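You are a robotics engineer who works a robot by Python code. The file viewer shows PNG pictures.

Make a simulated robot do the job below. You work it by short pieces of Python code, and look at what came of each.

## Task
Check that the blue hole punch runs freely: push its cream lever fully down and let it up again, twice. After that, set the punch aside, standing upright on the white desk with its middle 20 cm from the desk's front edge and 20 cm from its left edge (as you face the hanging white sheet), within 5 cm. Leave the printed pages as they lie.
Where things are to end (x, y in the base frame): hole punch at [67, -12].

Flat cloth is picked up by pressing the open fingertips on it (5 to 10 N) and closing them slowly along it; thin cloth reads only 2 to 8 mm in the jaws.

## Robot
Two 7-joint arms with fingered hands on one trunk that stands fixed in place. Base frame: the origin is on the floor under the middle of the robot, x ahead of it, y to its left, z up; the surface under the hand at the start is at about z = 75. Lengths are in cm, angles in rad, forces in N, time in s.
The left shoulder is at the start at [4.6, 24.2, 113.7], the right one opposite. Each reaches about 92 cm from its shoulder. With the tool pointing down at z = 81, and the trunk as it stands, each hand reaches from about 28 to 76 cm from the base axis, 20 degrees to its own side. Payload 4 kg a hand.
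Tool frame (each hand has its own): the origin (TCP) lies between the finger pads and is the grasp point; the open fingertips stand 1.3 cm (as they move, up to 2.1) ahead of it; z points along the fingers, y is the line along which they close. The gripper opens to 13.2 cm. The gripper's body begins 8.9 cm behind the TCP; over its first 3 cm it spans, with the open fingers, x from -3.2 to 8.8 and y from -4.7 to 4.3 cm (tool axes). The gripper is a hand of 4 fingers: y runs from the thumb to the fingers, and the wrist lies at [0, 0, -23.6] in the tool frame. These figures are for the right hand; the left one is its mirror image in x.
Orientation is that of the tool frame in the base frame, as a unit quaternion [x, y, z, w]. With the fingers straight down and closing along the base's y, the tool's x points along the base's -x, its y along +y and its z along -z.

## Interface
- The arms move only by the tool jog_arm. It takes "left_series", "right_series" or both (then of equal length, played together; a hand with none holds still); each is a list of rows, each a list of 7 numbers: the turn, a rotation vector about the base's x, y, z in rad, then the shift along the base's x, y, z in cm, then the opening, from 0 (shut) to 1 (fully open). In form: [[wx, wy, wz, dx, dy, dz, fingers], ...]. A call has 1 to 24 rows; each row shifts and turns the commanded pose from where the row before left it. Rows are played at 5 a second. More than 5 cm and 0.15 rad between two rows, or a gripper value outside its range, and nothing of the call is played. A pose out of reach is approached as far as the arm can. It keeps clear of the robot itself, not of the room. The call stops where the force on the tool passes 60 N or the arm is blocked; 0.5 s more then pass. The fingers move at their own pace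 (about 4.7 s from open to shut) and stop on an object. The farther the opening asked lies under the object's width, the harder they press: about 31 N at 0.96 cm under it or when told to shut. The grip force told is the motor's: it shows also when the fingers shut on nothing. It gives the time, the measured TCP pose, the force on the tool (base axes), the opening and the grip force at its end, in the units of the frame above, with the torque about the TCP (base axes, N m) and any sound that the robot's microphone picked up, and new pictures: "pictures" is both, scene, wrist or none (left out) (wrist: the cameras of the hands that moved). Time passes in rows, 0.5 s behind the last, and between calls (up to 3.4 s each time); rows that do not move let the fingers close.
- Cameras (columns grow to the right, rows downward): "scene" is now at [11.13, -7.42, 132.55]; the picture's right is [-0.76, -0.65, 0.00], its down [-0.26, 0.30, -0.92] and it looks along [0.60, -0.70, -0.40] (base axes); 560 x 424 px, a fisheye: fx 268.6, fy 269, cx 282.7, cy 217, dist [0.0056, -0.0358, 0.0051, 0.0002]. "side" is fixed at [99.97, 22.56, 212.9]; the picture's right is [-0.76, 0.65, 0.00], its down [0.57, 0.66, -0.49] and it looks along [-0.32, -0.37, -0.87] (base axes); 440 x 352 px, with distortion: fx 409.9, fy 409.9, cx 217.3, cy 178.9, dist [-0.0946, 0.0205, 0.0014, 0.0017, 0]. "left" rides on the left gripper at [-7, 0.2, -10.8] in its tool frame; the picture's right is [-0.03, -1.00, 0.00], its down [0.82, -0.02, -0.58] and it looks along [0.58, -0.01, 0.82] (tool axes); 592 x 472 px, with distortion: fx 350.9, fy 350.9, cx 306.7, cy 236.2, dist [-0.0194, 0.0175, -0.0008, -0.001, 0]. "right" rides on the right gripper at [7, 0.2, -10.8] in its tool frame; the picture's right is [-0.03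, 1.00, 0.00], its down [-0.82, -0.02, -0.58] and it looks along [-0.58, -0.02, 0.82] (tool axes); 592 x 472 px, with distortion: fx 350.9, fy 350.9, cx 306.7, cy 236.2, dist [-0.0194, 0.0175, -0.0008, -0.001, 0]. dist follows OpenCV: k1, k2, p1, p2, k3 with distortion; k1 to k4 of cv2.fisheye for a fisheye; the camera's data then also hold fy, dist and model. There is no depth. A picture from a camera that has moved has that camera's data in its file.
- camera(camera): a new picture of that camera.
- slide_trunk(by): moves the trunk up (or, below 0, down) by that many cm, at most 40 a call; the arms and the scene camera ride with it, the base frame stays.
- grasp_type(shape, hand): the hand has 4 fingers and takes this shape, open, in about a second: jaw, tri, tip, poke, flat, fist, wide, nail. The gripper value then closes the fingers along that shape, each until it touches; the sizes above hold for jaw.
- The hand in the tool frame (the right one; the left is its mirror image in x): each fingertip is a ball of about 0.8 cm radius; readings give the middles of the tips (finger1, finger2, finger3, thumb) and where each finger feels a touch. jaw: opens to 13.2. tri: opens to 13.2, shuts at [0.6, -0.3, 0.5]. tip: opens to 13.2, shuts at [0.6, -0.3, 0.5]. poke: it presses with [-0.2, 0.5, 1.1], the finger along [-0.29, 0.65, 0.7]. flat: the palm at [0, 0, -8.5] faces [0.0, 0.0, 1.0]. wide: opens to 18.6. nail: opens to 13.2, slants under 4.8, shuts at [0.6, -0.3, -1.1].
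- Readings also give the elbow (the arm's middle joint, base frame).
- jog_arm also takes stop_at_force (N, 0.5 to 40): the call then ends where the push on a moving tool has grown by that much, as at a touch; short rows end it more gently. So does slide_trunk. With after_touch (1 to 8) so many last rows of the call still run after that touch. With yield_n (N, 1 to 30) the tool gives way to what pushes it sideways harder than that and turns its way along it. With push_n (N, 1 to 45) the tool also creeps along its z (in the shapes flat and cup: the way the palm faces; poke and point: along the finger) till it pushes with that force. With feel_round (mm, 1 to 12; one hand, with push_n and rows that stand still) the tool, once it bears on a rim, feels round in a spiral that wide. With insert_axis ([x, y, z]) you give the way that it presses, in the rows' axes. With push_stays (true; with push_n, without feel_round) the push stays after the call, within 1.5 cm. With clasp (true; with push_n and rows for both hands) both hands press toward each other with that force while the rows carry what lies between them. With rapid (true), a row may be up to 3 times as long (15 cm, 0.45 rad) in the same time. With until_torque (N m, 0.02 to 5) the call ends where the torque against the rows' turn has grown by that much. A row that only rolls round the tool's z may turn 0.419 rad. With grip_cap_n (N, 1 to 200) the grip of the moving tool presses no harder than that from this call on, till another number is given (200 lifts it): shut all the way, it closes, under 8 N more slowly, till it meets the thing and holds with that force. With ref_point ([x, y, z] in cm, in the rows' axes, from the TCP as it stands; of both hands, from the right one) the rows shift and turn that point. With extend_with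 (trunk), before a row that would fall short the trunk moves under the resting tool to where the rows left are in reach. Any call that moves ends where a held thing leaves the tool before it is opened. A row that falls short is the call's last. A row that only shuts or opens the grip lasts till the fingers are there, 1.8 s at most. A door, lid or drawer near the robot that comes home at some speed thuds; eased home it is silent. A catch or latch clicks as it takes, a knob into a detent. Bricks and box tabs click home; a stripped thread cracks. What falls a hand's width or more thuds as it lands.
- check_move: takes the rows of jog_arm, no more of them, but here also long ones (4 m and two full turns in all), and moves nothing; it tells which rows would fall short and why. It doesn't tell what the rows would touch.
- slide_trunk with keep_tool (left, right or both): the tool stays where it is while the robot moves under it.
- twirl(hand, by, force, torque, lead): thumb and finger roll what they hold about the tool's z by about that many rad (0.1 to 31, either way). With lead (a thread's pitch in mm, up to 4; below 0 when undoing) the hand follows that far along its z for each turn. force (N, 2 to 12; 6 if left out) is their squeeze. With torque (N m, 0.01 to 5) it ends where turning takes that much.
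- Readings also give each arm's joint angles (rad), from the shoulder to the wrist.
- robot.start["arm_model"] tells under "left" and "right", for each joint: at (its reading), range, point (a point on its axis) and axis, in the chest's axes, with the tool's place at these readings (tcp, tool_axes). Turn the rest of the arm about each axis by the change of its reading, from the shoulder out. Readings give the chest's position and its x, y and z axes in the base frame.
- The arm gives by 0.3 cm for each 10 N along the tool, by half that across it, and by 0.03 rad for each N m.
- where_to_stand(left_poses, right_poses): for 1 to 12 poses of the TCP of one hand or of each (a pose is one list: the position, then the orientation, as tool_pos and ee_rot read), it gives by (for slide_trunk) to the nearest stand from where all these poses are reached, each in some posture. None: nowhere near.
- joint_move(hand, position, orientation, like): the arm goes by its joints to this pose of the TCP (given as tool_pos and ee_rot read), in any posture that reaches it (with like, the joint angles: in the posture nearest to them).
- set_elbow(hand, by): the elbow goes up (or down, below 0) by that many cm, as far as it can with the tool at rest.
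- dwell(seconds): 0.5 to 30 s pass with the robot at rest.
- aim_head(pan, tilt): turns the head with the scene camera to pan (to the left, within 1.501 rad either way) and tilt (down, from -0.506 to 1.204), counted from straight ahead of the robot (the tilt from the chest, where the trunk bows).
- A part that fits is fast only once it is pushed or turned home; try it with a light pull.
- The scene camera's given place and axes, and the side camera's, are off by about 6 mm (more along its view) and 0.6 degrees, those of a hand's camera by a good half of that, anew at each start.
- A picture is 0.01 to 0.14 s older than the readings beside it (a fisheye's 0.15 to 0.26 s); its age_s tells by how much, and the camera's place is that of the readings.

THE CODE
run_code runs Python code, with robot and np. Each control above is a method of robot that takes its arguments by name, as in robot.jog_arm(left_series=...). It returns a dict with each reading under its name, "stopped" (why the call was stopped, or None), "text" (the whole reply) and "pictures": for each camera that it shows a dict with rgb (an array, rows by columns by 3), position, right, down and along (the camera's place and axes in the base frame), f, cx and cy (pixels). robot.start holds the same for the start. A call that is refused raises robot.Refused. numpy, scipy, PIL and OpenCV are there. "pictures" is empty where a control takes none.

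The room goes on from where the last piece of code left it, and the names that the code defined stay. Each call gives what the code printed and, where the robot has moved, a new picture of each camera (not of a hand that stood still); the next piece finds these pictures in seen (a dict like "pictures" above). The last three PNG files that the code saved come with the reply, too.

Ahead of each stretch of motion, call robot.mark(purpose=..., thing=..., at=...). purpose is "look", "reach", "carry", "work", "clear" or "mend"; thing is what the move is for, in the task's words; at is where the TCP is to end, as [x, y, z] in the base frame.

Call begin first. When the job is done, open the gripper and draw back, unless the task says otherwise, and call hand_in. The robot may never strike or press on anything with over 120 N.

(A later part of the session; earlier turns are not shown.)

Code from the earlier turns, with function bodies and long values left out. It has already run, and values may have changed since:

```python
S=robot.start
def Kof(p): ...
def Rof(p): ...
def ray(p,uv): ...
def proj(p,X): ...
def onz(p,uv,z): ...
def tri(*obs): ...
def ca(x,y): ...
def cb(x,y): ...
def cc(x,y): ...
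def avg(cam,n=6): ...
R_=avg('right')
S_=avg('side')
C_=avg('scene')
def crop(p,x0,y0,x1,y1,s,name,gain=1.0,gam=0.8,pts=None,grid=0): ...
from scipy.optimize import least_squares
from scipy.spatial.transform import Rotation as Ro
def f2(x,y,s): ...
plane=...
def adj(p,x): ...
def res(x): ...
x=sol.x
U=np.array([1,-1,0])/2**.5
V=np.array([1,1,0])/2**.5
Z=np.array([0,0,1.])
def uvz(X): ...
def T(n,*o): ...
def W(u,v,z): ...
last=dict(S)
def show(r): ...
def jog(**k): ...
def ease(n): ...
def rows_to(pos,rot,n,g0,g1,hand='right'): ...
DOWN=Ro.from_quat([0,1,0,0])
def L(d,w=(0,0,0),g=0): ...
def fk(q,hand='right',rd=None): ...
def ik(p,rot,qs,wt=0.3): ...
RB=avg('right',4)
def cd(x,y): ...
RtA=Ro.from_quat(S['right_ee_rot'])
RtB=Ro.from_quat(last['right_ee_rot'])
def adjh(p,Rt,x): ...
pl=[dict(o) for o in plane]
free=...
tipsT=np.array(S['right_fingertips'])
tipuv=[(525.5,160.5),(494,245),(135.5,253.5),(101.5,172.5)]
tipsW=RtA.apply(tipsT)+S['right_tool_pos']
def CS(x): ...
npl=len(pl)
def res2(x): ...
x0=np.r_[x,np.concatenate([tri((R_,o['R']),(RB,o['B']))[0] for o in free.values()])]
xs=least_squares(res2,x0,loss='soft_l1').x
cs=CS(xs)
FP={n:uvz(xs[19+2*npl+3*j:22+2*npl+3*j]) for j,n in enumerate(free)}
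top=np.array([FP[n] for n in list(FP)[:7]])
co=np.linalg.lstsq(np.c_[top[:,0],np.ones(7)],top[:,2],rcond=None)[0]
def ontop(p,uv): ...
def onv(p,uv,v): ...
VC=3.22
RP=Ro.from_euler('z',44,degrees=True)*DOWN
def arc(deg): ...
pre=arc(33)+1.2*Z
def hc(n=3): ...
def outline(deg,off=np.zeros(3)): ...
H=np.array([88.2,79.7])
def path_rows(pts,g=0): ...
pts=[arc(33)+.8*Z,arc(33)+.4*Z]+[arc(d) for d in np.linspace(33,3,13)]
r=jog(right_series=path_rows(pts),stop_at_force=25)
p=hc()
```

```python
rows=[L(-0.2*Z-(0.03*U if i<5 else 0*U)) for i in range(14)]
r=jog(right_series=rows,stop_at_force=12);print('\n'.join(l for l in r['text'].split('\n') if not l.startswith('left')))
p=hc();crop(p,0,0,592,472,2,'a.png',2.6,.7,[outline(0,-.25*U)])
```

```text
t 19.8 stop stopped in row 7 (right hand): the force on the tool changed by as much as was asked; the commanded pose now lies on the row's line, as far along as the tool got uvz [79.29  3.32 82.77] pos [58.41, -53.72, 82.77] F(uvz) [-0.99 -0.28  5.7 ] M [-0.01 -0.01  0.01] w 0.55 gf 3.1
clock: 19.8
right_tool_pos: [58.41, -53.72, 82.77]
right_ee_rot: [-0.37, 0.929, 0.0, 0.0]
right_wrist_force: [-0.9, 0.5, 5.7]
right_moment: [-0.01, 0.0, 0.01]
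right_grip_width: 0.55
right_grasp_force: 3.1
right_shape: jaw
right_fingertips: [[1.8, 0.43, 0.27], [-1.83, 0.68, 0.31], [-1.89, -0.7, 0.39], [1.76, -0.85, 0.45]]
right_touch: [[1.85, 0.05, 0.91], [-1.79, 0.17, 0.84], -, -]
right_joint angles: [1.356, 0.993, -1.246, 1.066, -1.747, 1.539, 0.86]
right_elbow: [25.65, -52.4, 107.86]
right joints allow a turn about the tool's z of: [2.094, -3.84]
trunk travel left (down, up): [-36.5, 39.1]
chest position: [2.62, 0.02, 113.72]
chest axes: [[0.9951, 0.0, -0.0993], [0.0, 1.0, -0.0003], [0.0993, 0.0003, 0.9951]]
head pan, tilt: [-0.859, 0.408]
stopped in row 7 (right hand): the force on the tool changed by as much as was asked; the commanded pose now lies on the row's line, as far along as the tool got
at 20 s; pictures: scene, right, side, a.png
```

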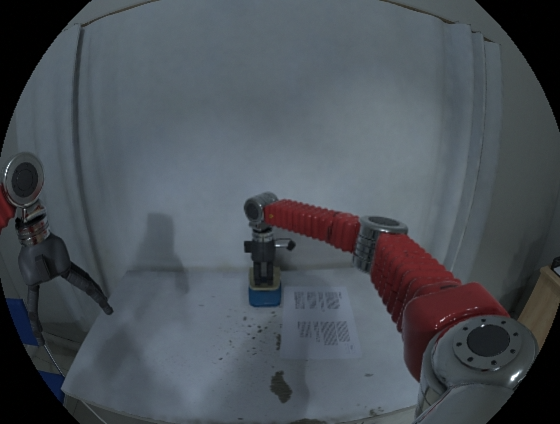

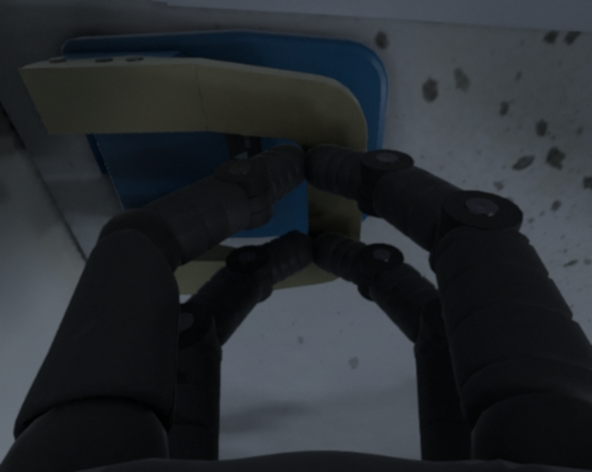

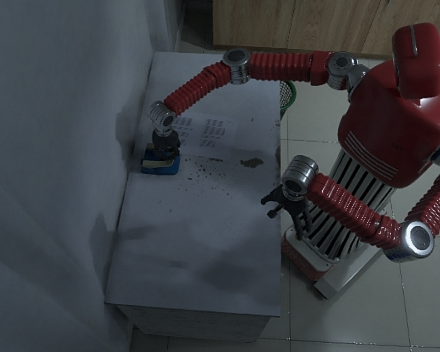

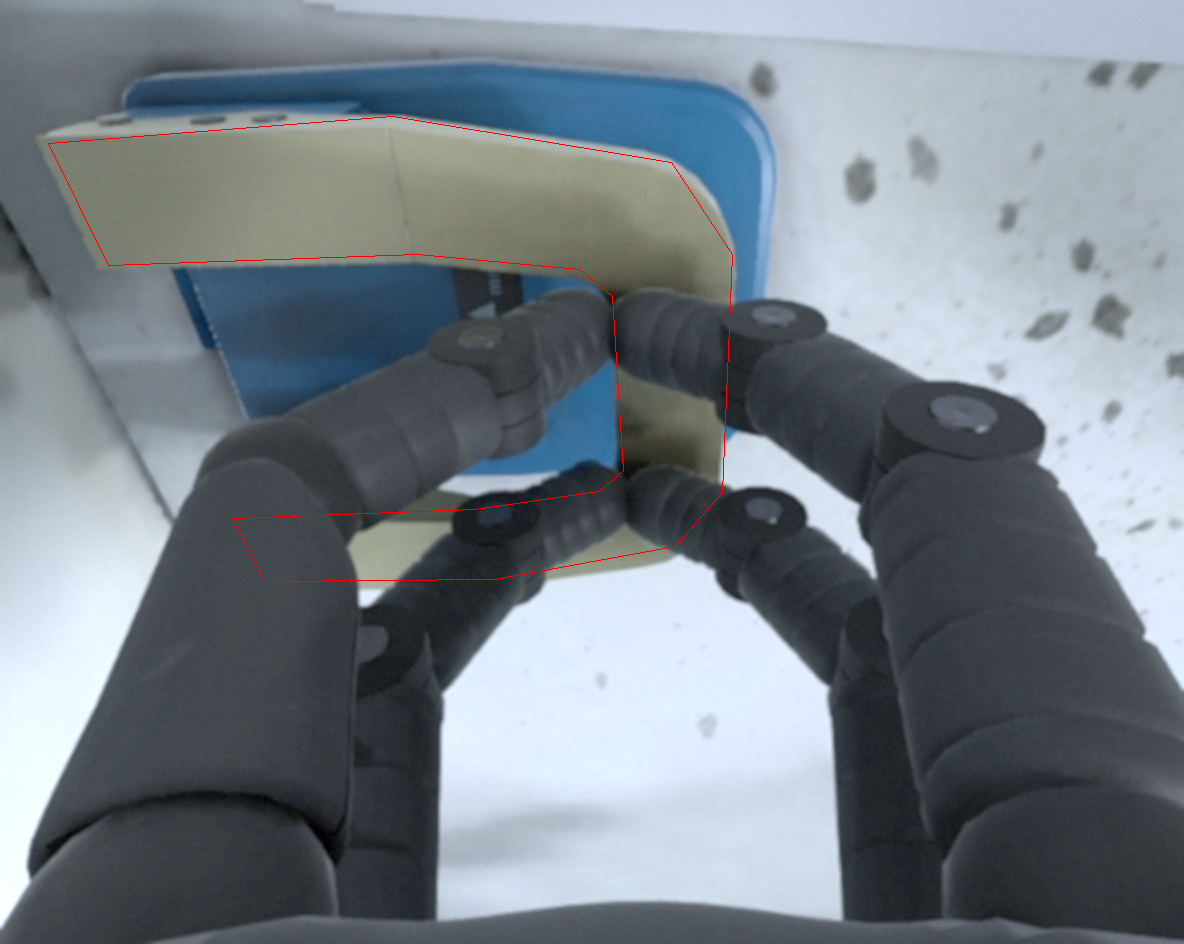

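```python
def rtxt(r): print('\n'.join(l for l in r['text'].split('\n') if l.startswith(('right_f','right_touch','right_ee','heard','stop','right_wrist','right_j')) or 'mean' in l))
pA=p
rows=[L(-0.26*Z-0.04*U) for i in range(5)]+[L([0,0,0])]*2
r=jog(right_series=rows,stop_at_force=35);rtxt(r)
pB=hc();crop(pB,0,0,592,472,2,'a.png',2.6,.7,[outline(0,-.2*U)])
```

```text
t 21.8 stop None uvz [79.05  3.32 82.35] pos [58.25, -53.55, 82.35] F(uvz) [ 0.49 -2.62 25.5 ] M [ 0.07  0.03 -0.03] w 0.44 gf 4.9
left_mean force: [-0.01, 0.27, -0.01]
right_ee_rot: [-0.373, 0.928, -0.002, 0.001]
right_wrist_force: [-1.5, -2.2, 25.5]
right_mean force: [-2.41, -1.76, 24.47]
right_fingertips: [[1.79, 0.22, 0.22], [-1.87, 0.46, 0.27], [-1.79, -0.87, 0.49], [1.82, -0.82, 0.38]]
right_touch: [[1.92, -0.06, 0.72], [-1.83, 0.07, 0.84], [-1.8, -0.3, 0.82], -]
right_joint angles: [1.349, 0.995, -1.244, 1.073, -1.752, 1.529, 0.86]
at 22 s; pictures: scene, side, a.png
```

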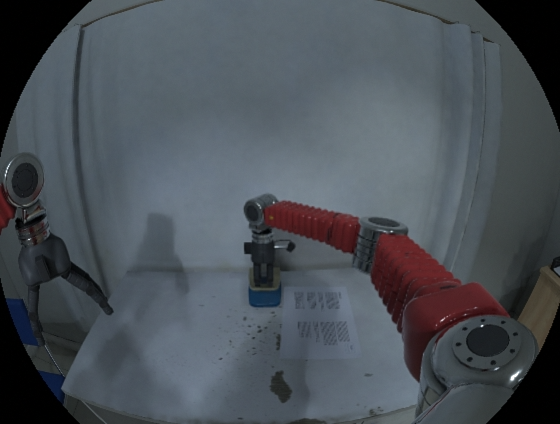

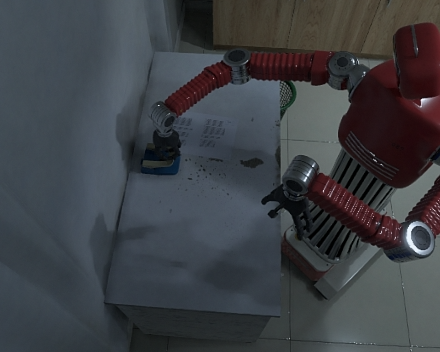

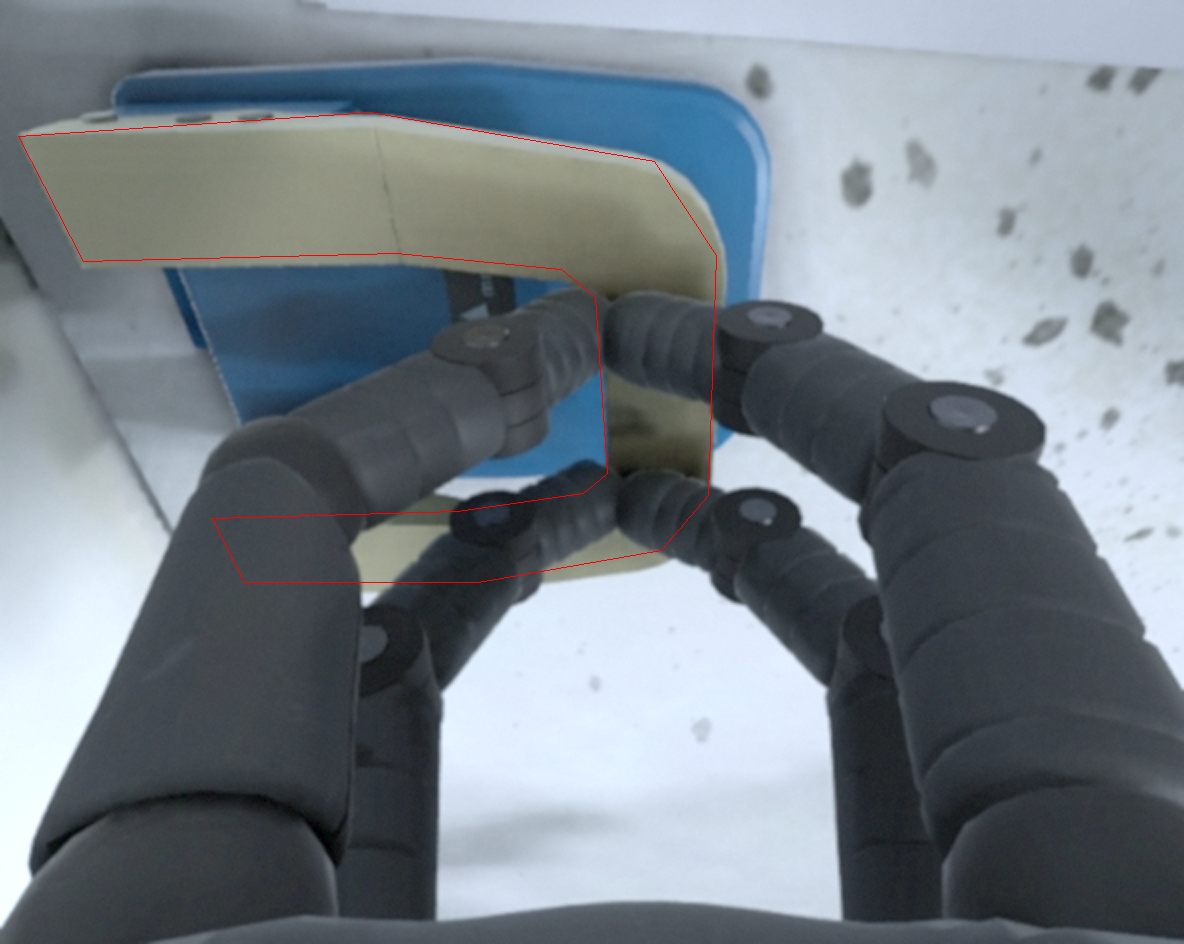

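```python
H=np.array([88.05,79.7])
def path_rows(pts,g=0,start=None):
    p=np.array(last['right_tool_pos']) if start is None else start;out=[]
    for q in pts: out.append(L(q-p,g=g));p=q
    return out
cmd=np.array(last['right_tool_pos'])-0.75*Z
top_=arc(33)+0.9*Z
robot.mark(purpose='work',thing='cream lever of the blue hole punch',at=[*map(float,top_)])
pts=[arc(d) for d in (0,3,6.5,10.5,14.5,18.5,22.5,26,29,31.5,33)]+[arc(33)+.45*Z,top_]
r=jog(right_series=path_rows(pts,start=cmd));rtxt(r)
p=hc();crop(p,0,0,592,472,2,'a.png',2.6,.7,[outline(33,-.15*U)])
```

```text
t 23.4 stop stopped in row 5 (right hand): the held thing left the tool; the commanded pose is now the measured one uvz [79.44  3.33 83.88] pos [58.53, -53.82, 83.88] F(uvz) [-0.42 -0.28  5.8 ] M [-0.05  0.02  0.03] w 0.0 gf 15.1
right_ee_rot: [-0.374, 0.927, -0.002, -0.002]
right_wrist_force: [-0.5, 0.1, 5.8]
right_fingertips: [[1.81, 0.41, 0.24], [-1.81, 0.52, 0.31], [-1.78, -0.57, 0.52], [1.84, -0.69, 0.53]]
right_joint angles: [1.379, 0.99, -1.243, 1.058, -1.754, 1.567, 0.846]
stopped in row 5 (right hand): the held thing left the tool; the commanded pose is now the measured one
at 23 s; pictures: scene, right, side, a.png
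```

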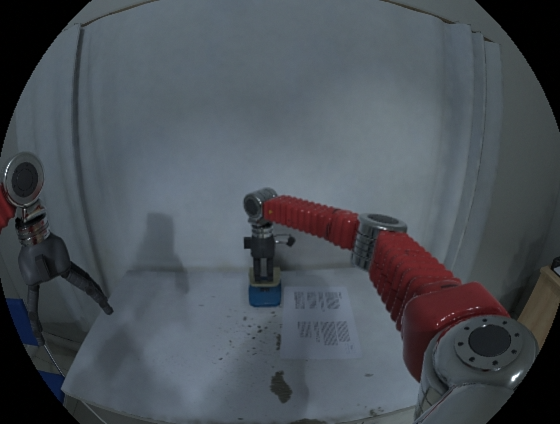

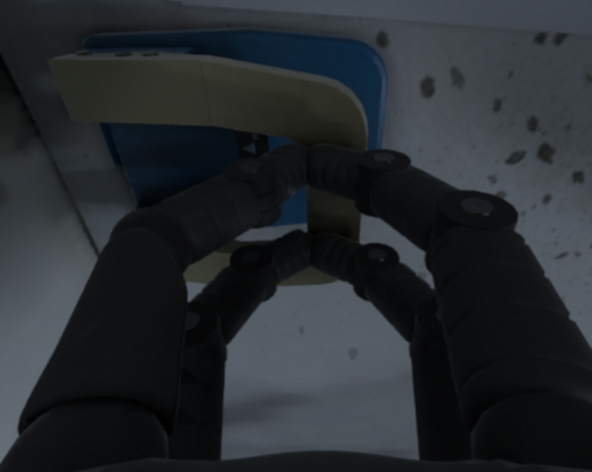

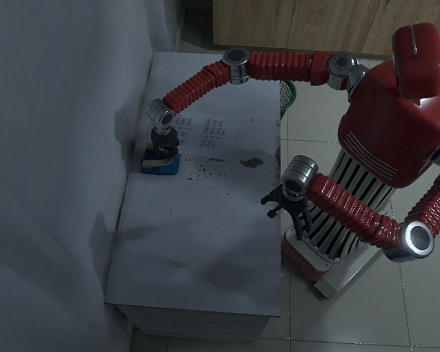

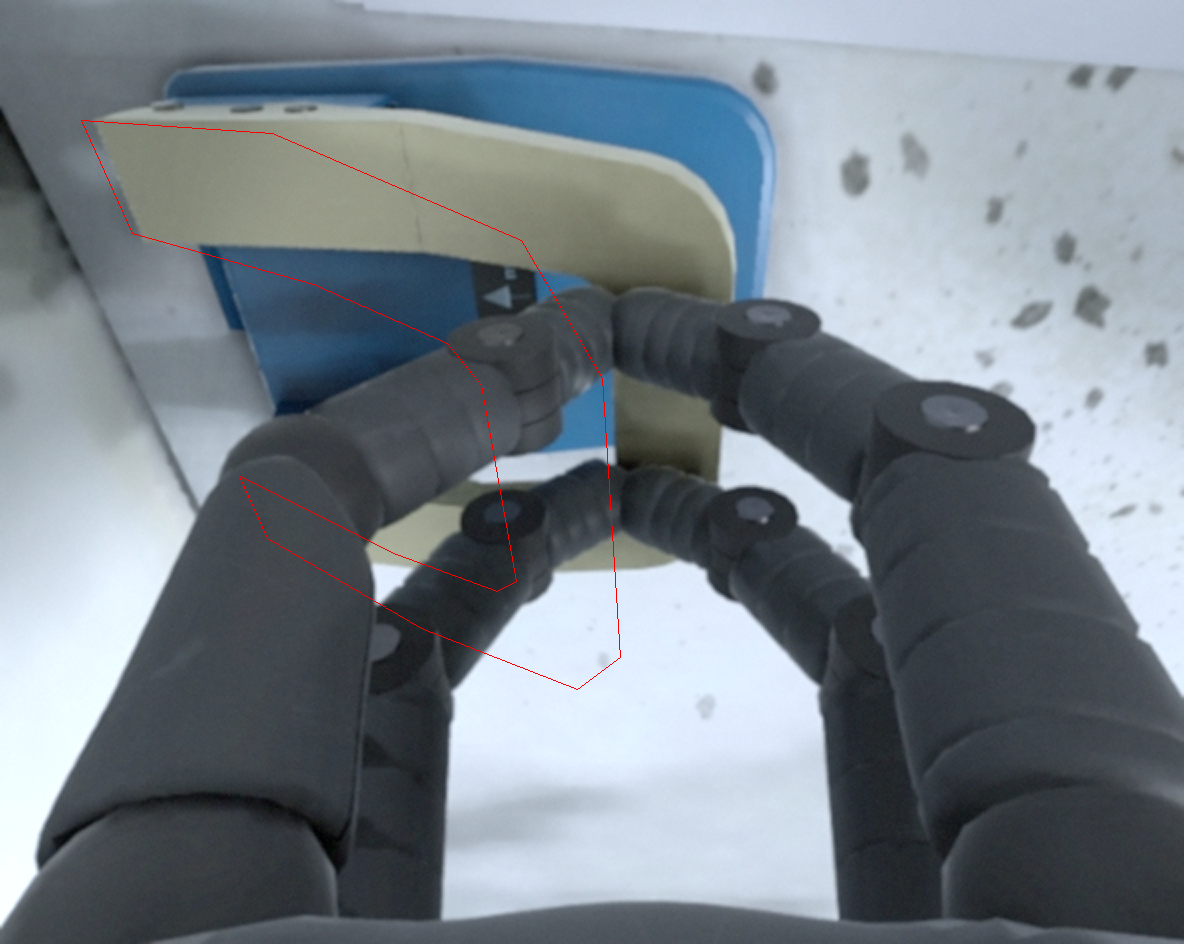

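```python
pts=[arc(d) for d in (13.5,17.5,22,26,29,31.5,33)]+[arc(33)+.45*Z,top_]
r=jog(right_series=path_rows(pts));rtxt(r)
p=hc();crop(p,0,0,592,472,2,'a.png',2.6,.7,[outline(33,-.15*U)])
```

```text
t 25.7 stop None uvz [81.55  3.19 87.99] pos [59.92, -55.41, 87.99] F(uvz) [0.57 0.57 0.9 ] M [ 0.02 -0.01  0.01] w 0.84 gf 9.3
right_ee_rot: [-0.375, 0.927, -0.001, -0.003]
right_wrist_force: [0.8, 0.0, 0.9]
right_fingertips: [[1.76, 0.39, 0.07], [-1.86, 0.53, 0.09], [-1.78, -0.4, 0.2], [1.82, -0.64, 0.28]]
right_joint angles: [1.47, 0.946, -1.236, 0.941, -1.773, 1.644, 0.771]
at 28 s; pictures: scene, right, side, a.png
```

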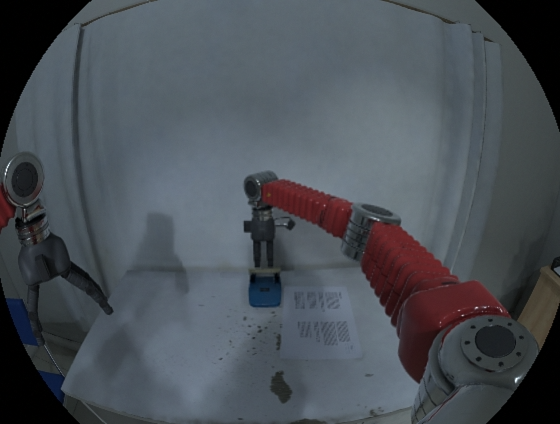

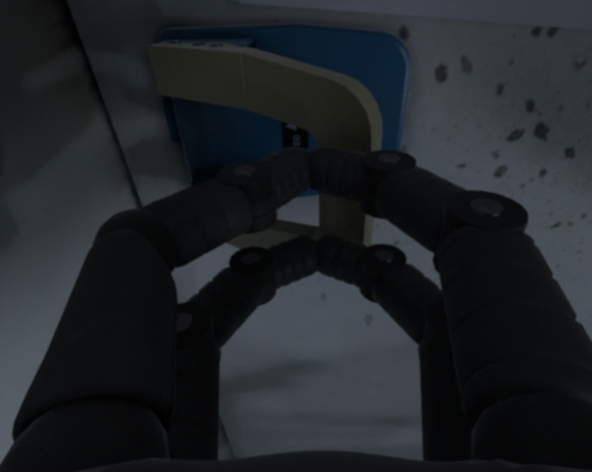

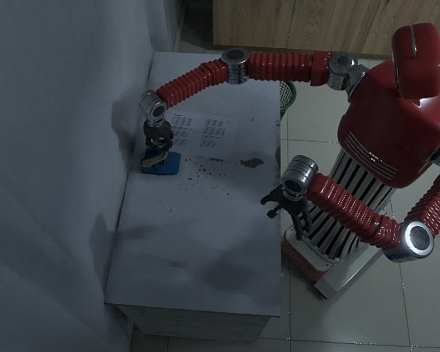

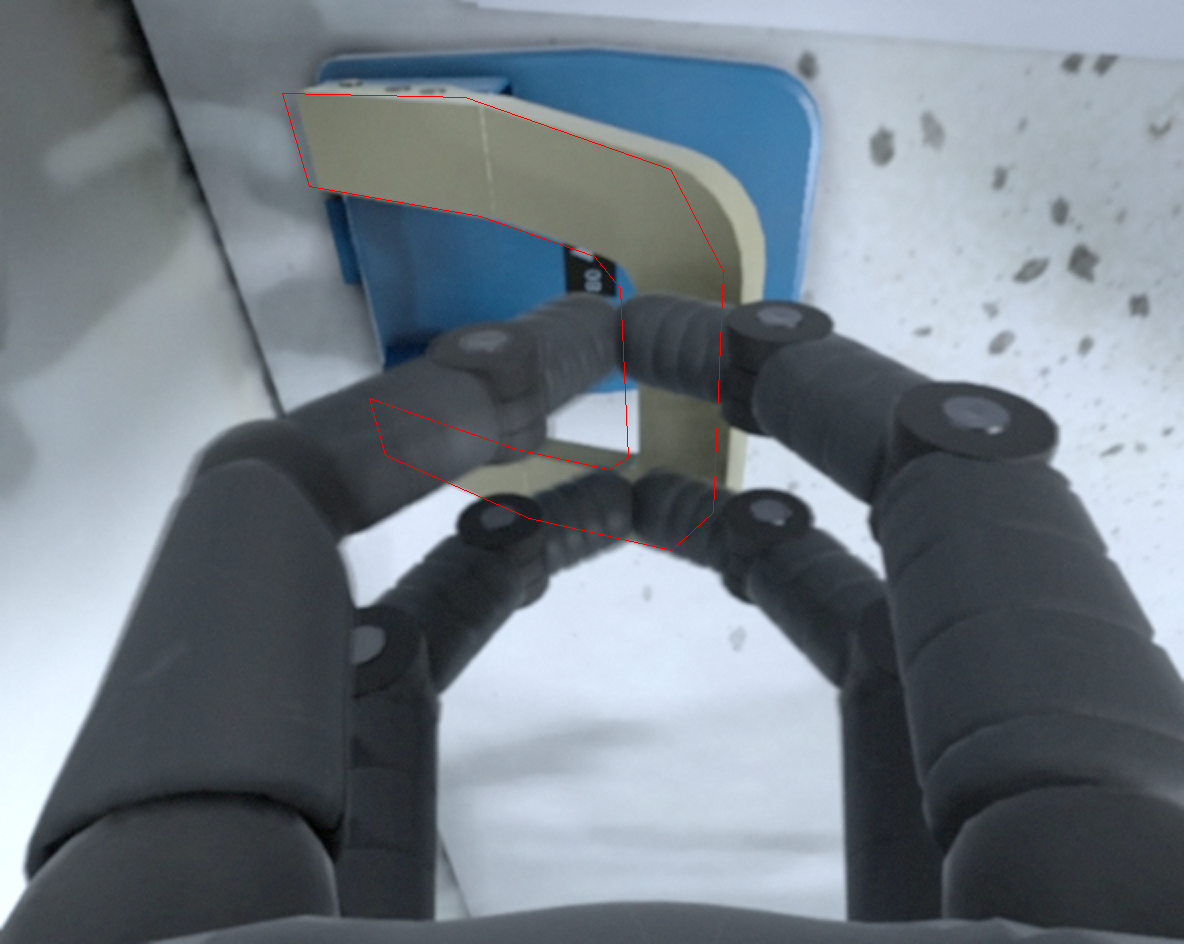

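```python
H=np.array([87.85,79.7])
bot=arc(3)-1.2*Z-0.05*U
robot.mark(purpose='work',thing='cream lever of the blue hole punch',at=[*map(float,arc(3)-.4*Z)])
pts=[arc(33)+.5*Z]+[arc(d)-.25*Z for d in (33,30.5,28,25.5,23,20.5,18,15.5,13,11,9,7.3,5.8,4.4,3)]+[arc(3)-z*Z-.05*U for z in (.5,.75,1.0,1.2)]+[bot,bot]
r=jog(right_series=path_rows(pts),stop_at_force=35,grip_cap_n=3);rtxt(r)
p=hc();crop(p,0,0,592,472,2,'a.png',2.6,.7,[outline(3,-.3*U)])
```

```text
t 33.5 stop None uvz [78.77  3.21 82.43] pos [57.97, -53.43, 82.43] F(uvz) [ 0.21 -1.34 19.9 ] M [0.01 0.04 0.  ] w 0.56 gf 3.6
left_mean force: [-0.2, 0.16, 0.07]
right_ee_rot: [-0.375, 0.927, -0.003, 0.002]
right_wrist_force: [-0.8, -1.1, 19.9]
right_mean force: [-1.95, -1.09, 20.38]
right_fingertips: [[1.78, 0.44, 0.21], [-1.83, 0.54, 0.26], [-1.8, -0.71, 0.42], [1.8, -0.95, 0.41]]
right_touch: [[1.87, -0.03, 0.88], [-1.92, 0.16, 0.86], -, -]
right_joint angles: [1.342, 1.0, -1.236, 1.089, -1.756, 1.536, 0.866]
heard: thud
at 33 s; pictures: scene, right, side, a.png
```

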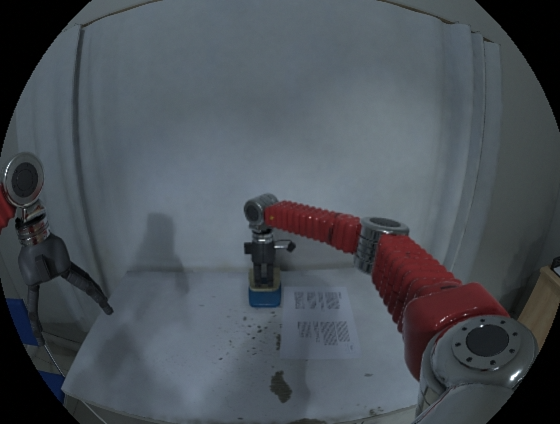

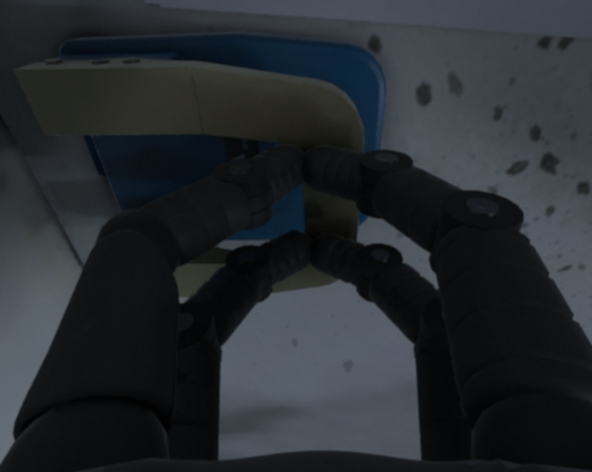

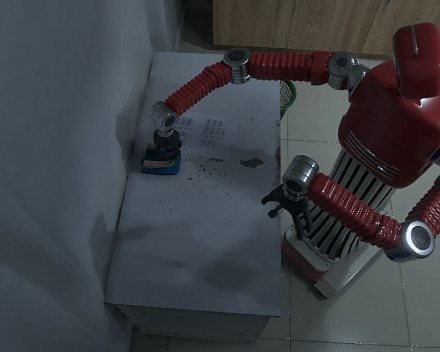

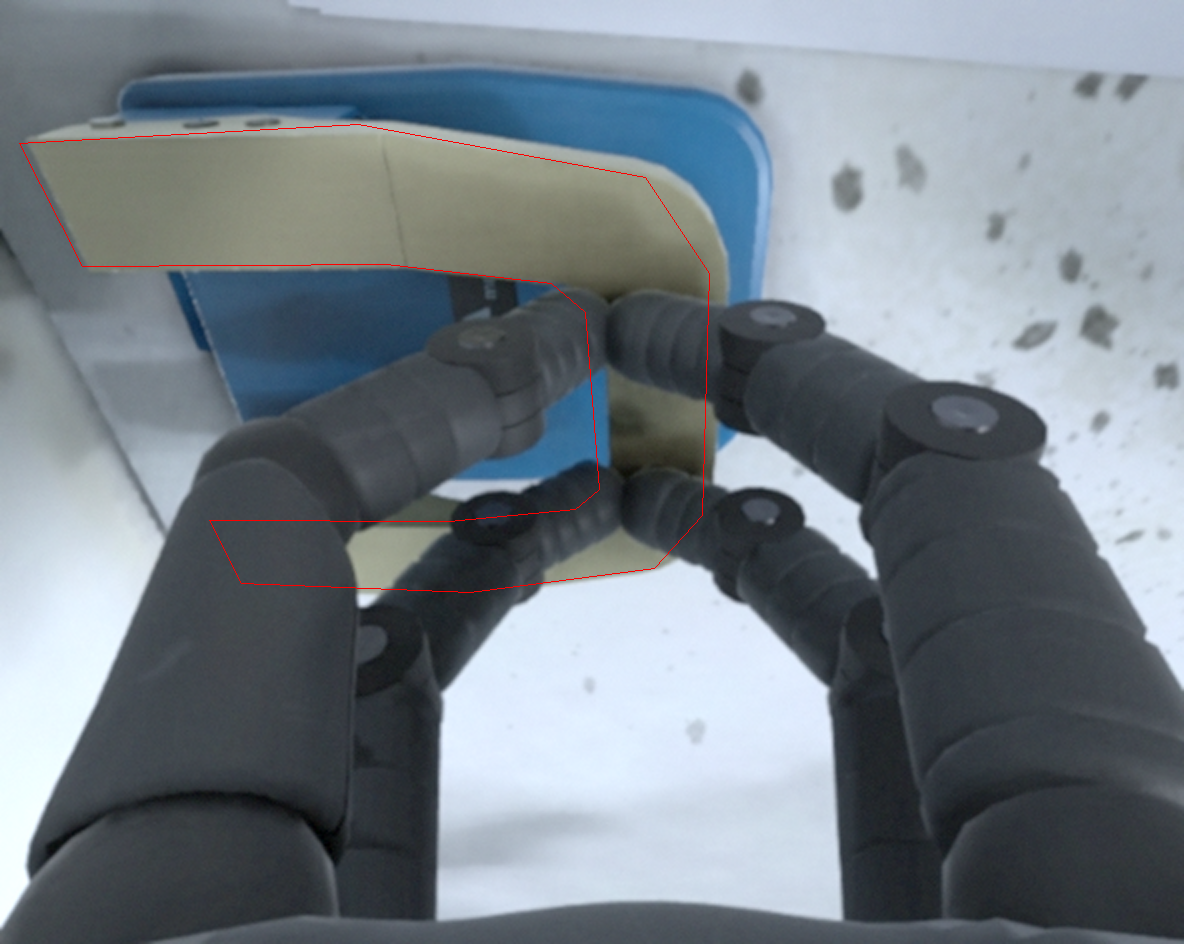

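```python
H=np.array([87.95,79.7])
top_=arc(33)+2.1*Z
robot.mark(purpose='work',thing='cream lever of the blue hole punch',at=[*map(float,top_)])
pts=[arc(d) for d in (0,3,6.5,10.5,14.5,18.5,22.5,26,29,31.5,33)]+[arc(33)+.5*Z,arc(33)+1.3*Z,top_]
r=jog(right_series=path_rows(pts,start=bot));rtxt(r)
if r['stopped'] and 'left the tool' in r['stopped']:
    r=jog(right_series=path_rows([q for q in pts if q[2]>last['right_tool_pos'][2]+.25]));rtxt(r)
p=hc();crop(p,0,0,592,472,2,'a.png',2.6,.7,[outline(33,-.5*U)])
```

```text
t 36.8 stop None uvz [81.12  3.15 89.36] pos [59.59, -55.13, 89.36] F(uvz) [-0.07 -0.35  0.3 ] M [-0.01  0.01  0.01] w 0.29 gf 3.1
right_ee_rot: [-0.374, 0.927, -0.001, -0.003]
right_wrist_force: [-0.3, -0.2, 0.3]
right_fingertips: [[1.79, 0.54, 0.41], [-1.83, 0.65, 0.39], [-1.74, -0.67, 0.47], [1.77, -0.78, 0.37]]
right_joint angles: [1.485, 0.955, -1.222, 0.965, -1.778, 1.676, 0.785]
at 37 s; pictures: scene, right, side, a.png
```

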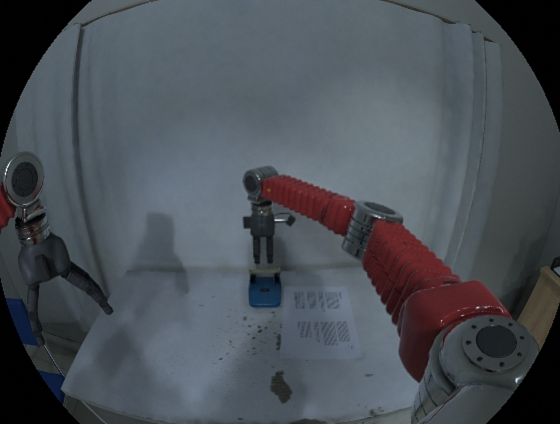

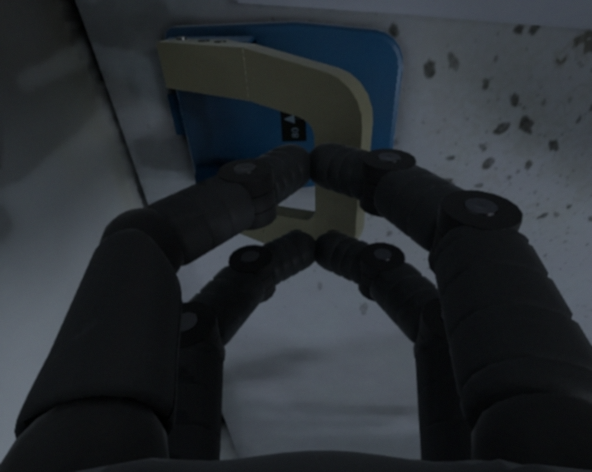

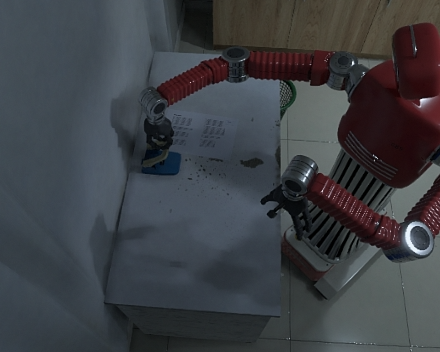

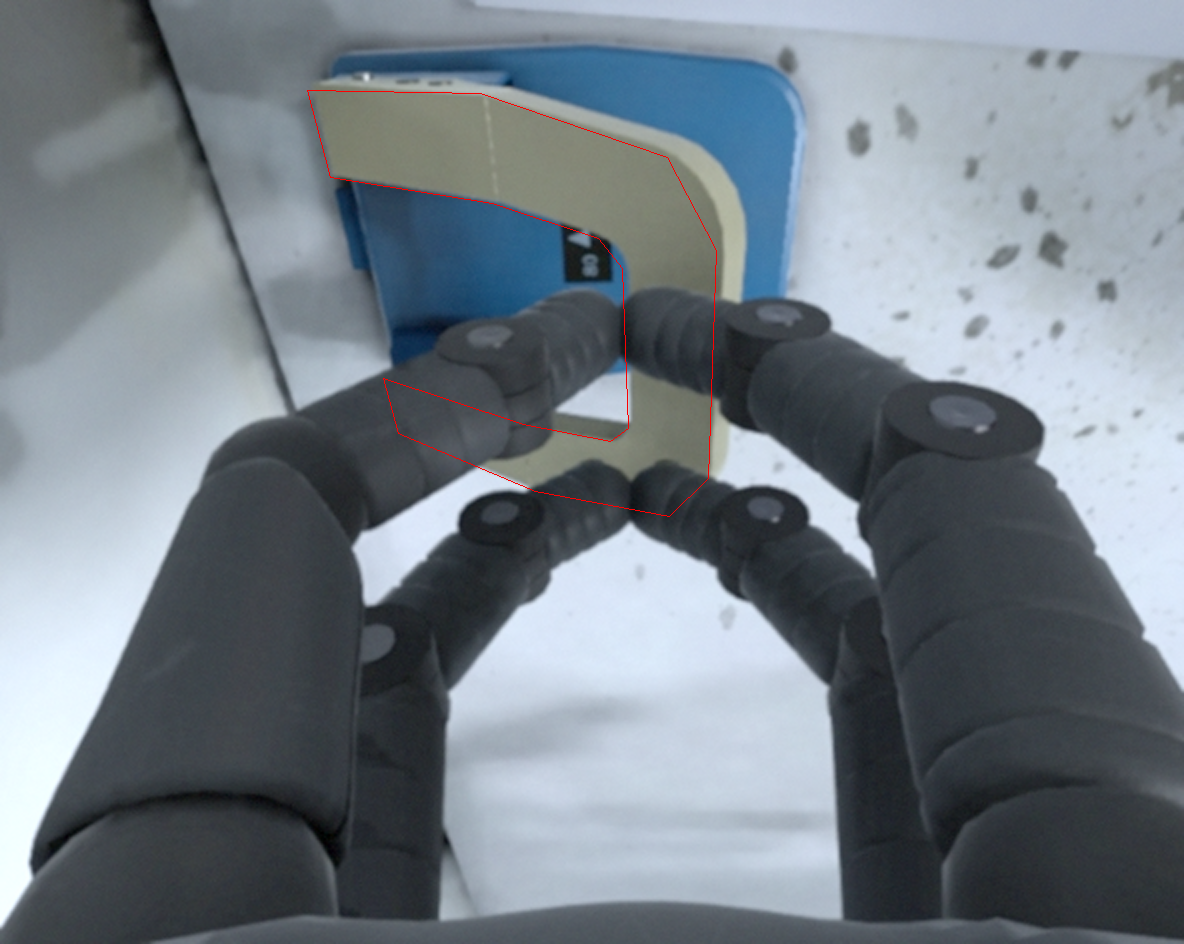

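```python
Rt=Ro.from_quat(last['right_ee_rot']);tp=np.array(last['right_tool_pos'])
def tool_on_x(uv,x):
    o,d=ray(p,f2(*uv,2));o=Rt.inv().apply(o-tp);d=Rt.inv().apply(d);return o+d*(x-o[0])/d[0]
for n,uv,x in [('open DIP',(1122,323),2.7),('open DIP far',(1033,525),-.9),('open PIP',(1180,443),2.85),('open thumb DIP',(130,352),2.7),('open f3 DIP',(228,543),-.9),('shut DIP',(778,315),2.7),('shut DIP far',(764,510),-.9),('shut PIP',(962,412),2.85),('shut th DIP',(490,337),2.7),('shut f3 PIP',(372,638),-.75)]:
    print(n,tool_on_x(uv,x))
pC=p
for n,a,b in [('rearRo',cd(80,185),(312,92)),('kinkRo',cd(388,205),(486,98)),('kinkRi',cd(418,403),(497,201)),('rearRi',cd(115,362),(333,176))]:
    T(n,(cs['B'],a),(pC,f2(*b,2)))
RG=Ro.from_euler('z',-46,degrees=True)*DOWN
for tilt in (0,5):
    RGt=Ro.from_rotvec(-np.radians(tilt)*V)*RG
    g=W(83.7,3.12,82)
    goal=np.array([67.2,-11.8,82])+(83.7-82.3)*U
    way=[W(83.2,3.12,89.4),g,g+5*Z,goal+5*Z,goal,goal+10*Z]
    rr=[L(way[0]-tp,(RGt*Rt.inv()).as_rotvec(),1)]+[L(b-a,g=1) for a,b in zip(way,way[1:])]
    print(tilt,uvz(RGt.apply([0,0,1])),robot.check_move(right_series=rr)['text'])
    q=np.array(last['right_joint angles'])+[0,0,0,0,0,0,1.5]
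    for w in way:
        q,e=ik(w,RGt,q);print(w,q,round(e,2),fk(q)[2][3])
```

```text
open DIP [ 2.7   7.25 -1.1 ]
open DIP far [-0.9   6.96 -1.38]
open PIP [ 2.85  5.84 -4.48]
open thumb DIP [ 2.7  -7.39 -1.23]
open f3 DIP [-0.9  -7.1  -1.43]
shut DIP [ 2.7   2.33 -0.5 ]
shut DIP far [-0.9   2.4  -0.81]
shut PIP [ 2.85  3.83 -3.74]
shut th DIP [ 2.7  -2.04 -1.04]
shut f3 PIP [-0.75 -3.83 -3.79]
rearRo [ 62.72 -64.93  77.01] [90.26 -1.57 77.01] [0.2 0.2]
kinkRo [ 56.71 -60.49  89.43] [82.87 -2.67 89.43] [0.05 0.05]
kinkRi [ 57.93 -59.45  89.12] [83.   -1.08 89.12] [0.12 0.12]
rearRi [ 57.28 -60.92  94.26] [83.58 -2.58 94.26] [0.26 0.26]
0 [ 0.  0. -1.] every row is in reach
right fingertips at the last pose, as now bent (base frame): [[67.5, -11.1, 91.6], [70.0, -13.6, 91.6], [69.1, -14.5, 91.5], [66.5, -12.0, 91.6]]
[ 61.04 -56.63  89.4 ] [ 1.52  0.88 -1.23  0.79 -1.8   1.66  2.25] 0.0 [ 29.05 -49.77 110.84]
[ 61.39 -56.98  82.  ] [ 1.41  0.83 -1.23  0.69 -1.79  1.52  2.2 ] 0.0 [ 29.8  -48.51 107.85]
[ 61.39 -56.98  87.  ] [ 1.48  0.86 -1.23  0.74 -1.8   1.61  2.22] 0.0 [ 29.56 -49.15 109.95]
[ 68.19 -12.79  87.  ] [ 1.51  0.2  -1.28  0.83 -1.86  1.65  2.96] 0.0 [ 39.44 -28.44 108.88]
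[ 68.19 -12.79  82.  ] [ 1.44  0.19 -1.3   0.79 -1.89  1.57  2.94] 0.0 [ 39.11 -27.89 106.54]
[ 68.19 -12.79  92.  ] [ 1.58  0.2  -1.26  0.83 -1.84  1.73  2.97] 0.0 [ 39.7  -28.43 111.4 ]
5 [ 0.09  0.   -1.  ] every row is in reach
right fingertips at the last pose, as now bent (base frame): [[67.5, -11.1, 91.4], [70.0, -13.6, 91.7], [69.1, -14.5, 91.6], [66.5, -12.0, 91.4]]
[ 61.04 -56.63  89.4 ] [ 1.48  0.96 -1.23  0.96 -1.83  1.6   2.35] 0.0 [ 27.11 -51.46 110.43]
[ 61.39 -56.98  82.  ] [ 1.37  0.92 -1.24  0.88 -1.83  1.46  2.32] 0.0 [ 27.59 -50.55 107.56]
[ 61.39 -56.98  87.  ] [ 1.45  0.94 -1.23  0.92 -1.83  1.56  2.33] 0.0 [ 27.48 -51.03 109.54]
[ 68.19 -12.79  87.  ] [ 1.4   0.18 -1.06  0.92 -2.15  1.75  2.98] 0.01 [ 38.93 -28.03 105.8 ]
[ 68.19 -12.79  82.  ] [ 1.34  0.17 -1.08  0.89 -2.18  1.66  2.97] 0.0 [ 38.39 -27.68 103.57]
[ 68.19 -12.79  92.  ] [ 1.47  0.18 -1.03  0.93 -2.13  1.83  2.98] 0.0 [ 39.41 -27.91 108.23]
at 37 s; pictures: scene, side
```

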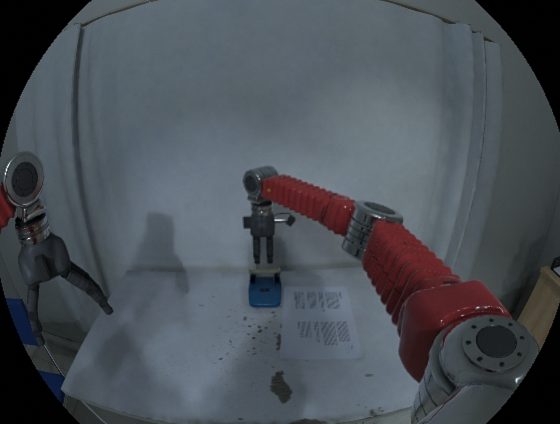

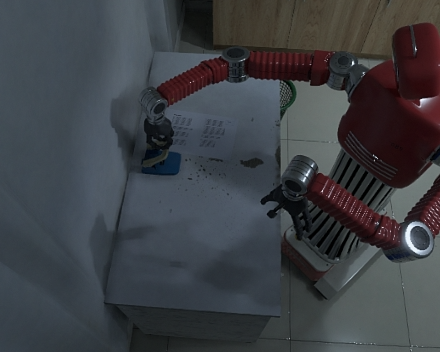

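```python
g=W(83.5,3.15,82.6)
robot.mark(purpose='reach',thing='blue hole punch',at=[*map(float,g)])
n=22
rows=rows_to(W(83.5,3.15,88.3),RG,n,1,1)
t=np.linspace(0,1,n+1)
zz=np.interp(t,[0,.15,.3,.65,.8,1],[0,.4,.5,.4,0,-1.1]);dz=np.diff(zz)
for i in range(n): rows[i][5]=float(dz[i])
r=jog(right_series=rows,grip_cap_n=25);rtxt(r)
p=hc();crop(p,0,0,592,472,2,'a.png',2.6,.7,[outline(33,-.58*U)])
```

```text
t 41.7 stop None uvz [83.39  3.32 88.39] pos [61.31, -56.62, 88.39] F(uvz) [-0.21 -0.07 -0.2 ] M [ 0.04 -0.01 -0.01] w 13.08 gf 0.1
right_ee_rot: [0.39, 0.921, 0.001, 0.001]
right_wrist_force: [-0.2, 0.1, -0.2]
right_fingertips: [[1.8, 7.5, 0.5], [-1.78, 7.37, 0.55], [-1.8, -7.37, 0.41], [1.74, -7.32, 0.46]]
right_joint angles: [1.471, 0.871, -1.154, 0.777, -1.848, 1.66, 2.239]
at 42 s; pictures: scene, right, side, a.png
```

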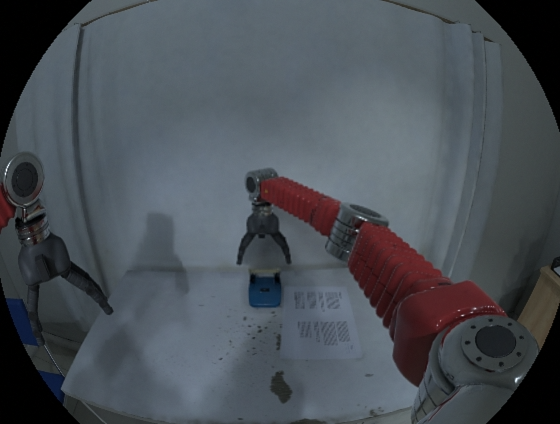

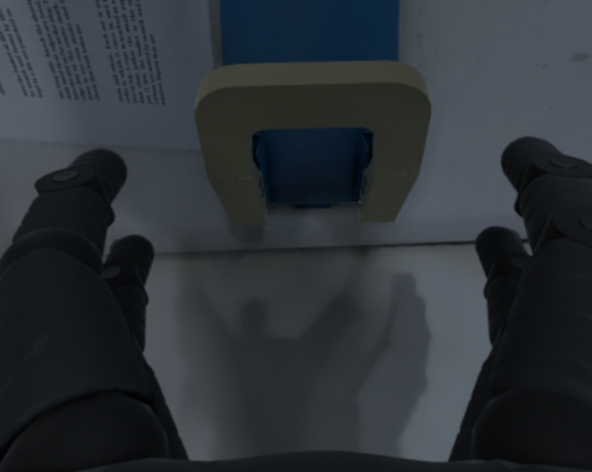

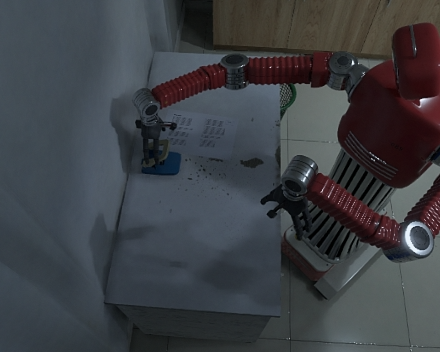

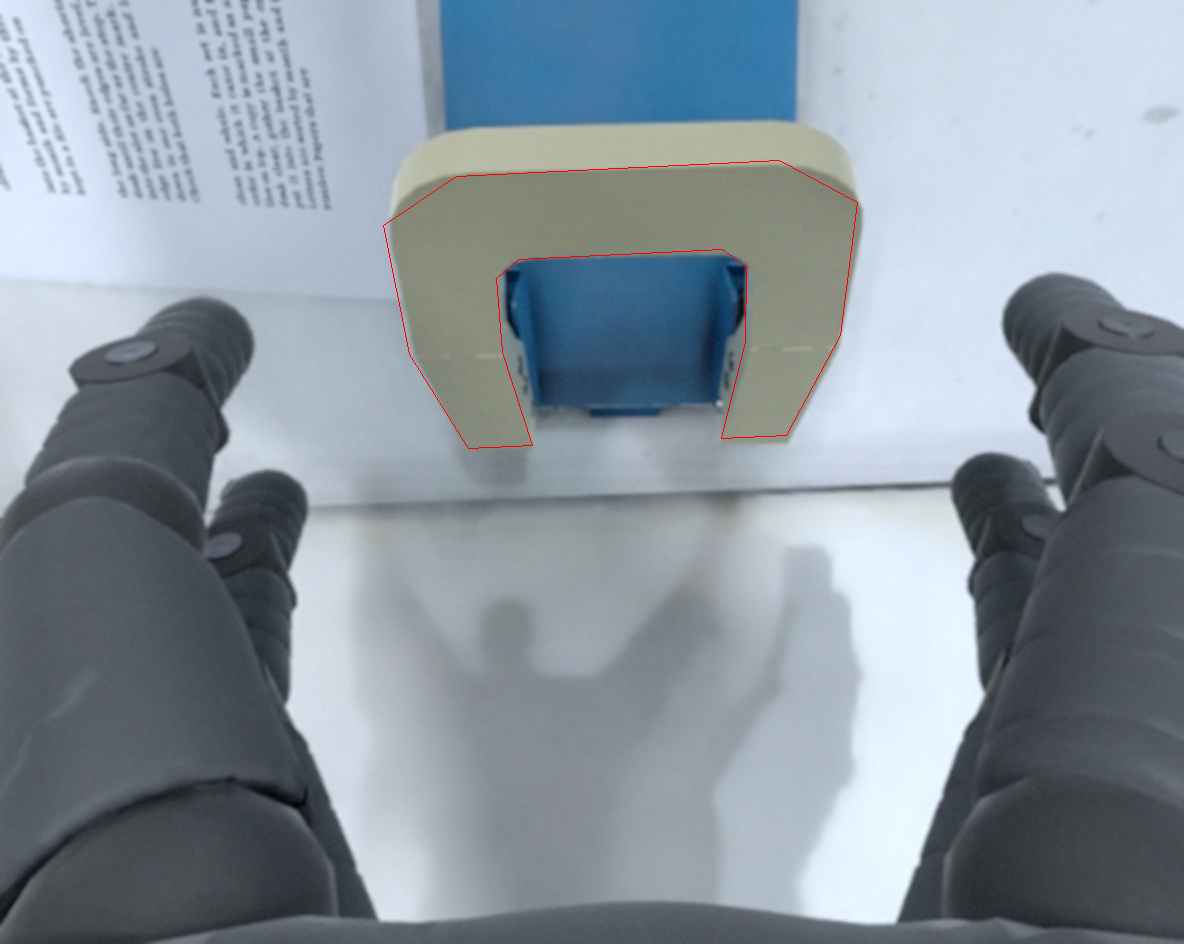

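```python
for n_,a,b in [('rearRo',(467,448),(312,92)),('kinkRo',(414,356),(486,98)),('kinkRi',(505,355),(497,201)),('rearRi',(531,446),(333,176))]:
    T(n_,(p,f2(*a,2)),(pC,f2(*b,2)))
g=W(83.45,3.27,82.6)
rows=rows_to(g,None,8,1,0.93)
r=jog(right_series=rows,stop_at_force=6);rtxt(r)
if not r['stopped']:
    r=jog(right_series=[L([0,0,0],g=0.55)]*7,grip_cap_n=25);rtxt(r)
p=hc();crop(p,0,0,592,472,2,'a.png',2.6,.7,[outline(33,-.58*U)])
crop(avg('scene',3),220,220,320,330,9,'b.png',1.6,.7)
```

```text
rearRo [ 61.3  -64.04  80.6 ] [88.63 -1.94 80.6 ] [0.02 0.02]
kinkRo [ 57.95 -60.68  83.61] [83.88 -1.93 83.61] [0.03 0.03]
kinkRi [ 59.57 -59.25  83.42] [84.02  0.22 83.42] [0.07 0.07]
rearRi [ 62.78 -62.7   80.45] [88.73  0.06 80.45] [0. 0.]
t 44.5 stop None uvz [83.62  2.98 82.41] pos [61.24, -57.02, 82.41] F(uvz) [-0.07 -0.35  0.  ] M [-0.01  0.04  0.01] w 12.35 gf 0.1
right_ee_rot: [0.39, 0.921, -0.001, 0.0]
right_wrist_force: [-0.3, -0.2, 0.0]
right_fingertips: [[1.81, 7.0, 0.6], [-1.74, 6.96, 0.58], [-1.82, -6.92, 0.54], [1.77, -6.92, 0.51]]
right_joint angles: [1.384, 0.841, -1.159, 0.716, -1.843, 1.555, 2.21]
t 47.3 stop None uvz [83.62  3.1  82.34] pos [61.32, -56.94, 82.34] F(uvz) [-0.78 -0.21 -0.1 ] M [ 0.05 -0.13  0.02] w 8.46 gf 25.8
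left_mean force: [0.02, 0.11, 0.04]
right_ee_rot: [0.39, 0.921, -0.001, 0.002]
right_wrist_force: [-0.7, 0.4, -0.1]
right_mean force: [-0.25, 0.36, 0.04]
right_fingertips: [[1.81, 3.81, 0.32], [-1.84, 5.59, 0.64], [-1.73, -5.58, 0.49], [1.97, -4.6, 0.48]]
right_touch: [[1.67, 4.81, -1.63], [-1.81, 5.19, 0.6], [-1.77, -4.94, 0.54], [1.7, -4.64, -1.73]]
right_joint angles: [1.379, 0.848, -1.157, 0.731, -1.843, 1.55, 2.217]
at 47 s; pictures: scene, right, side, a.png, b.png
```

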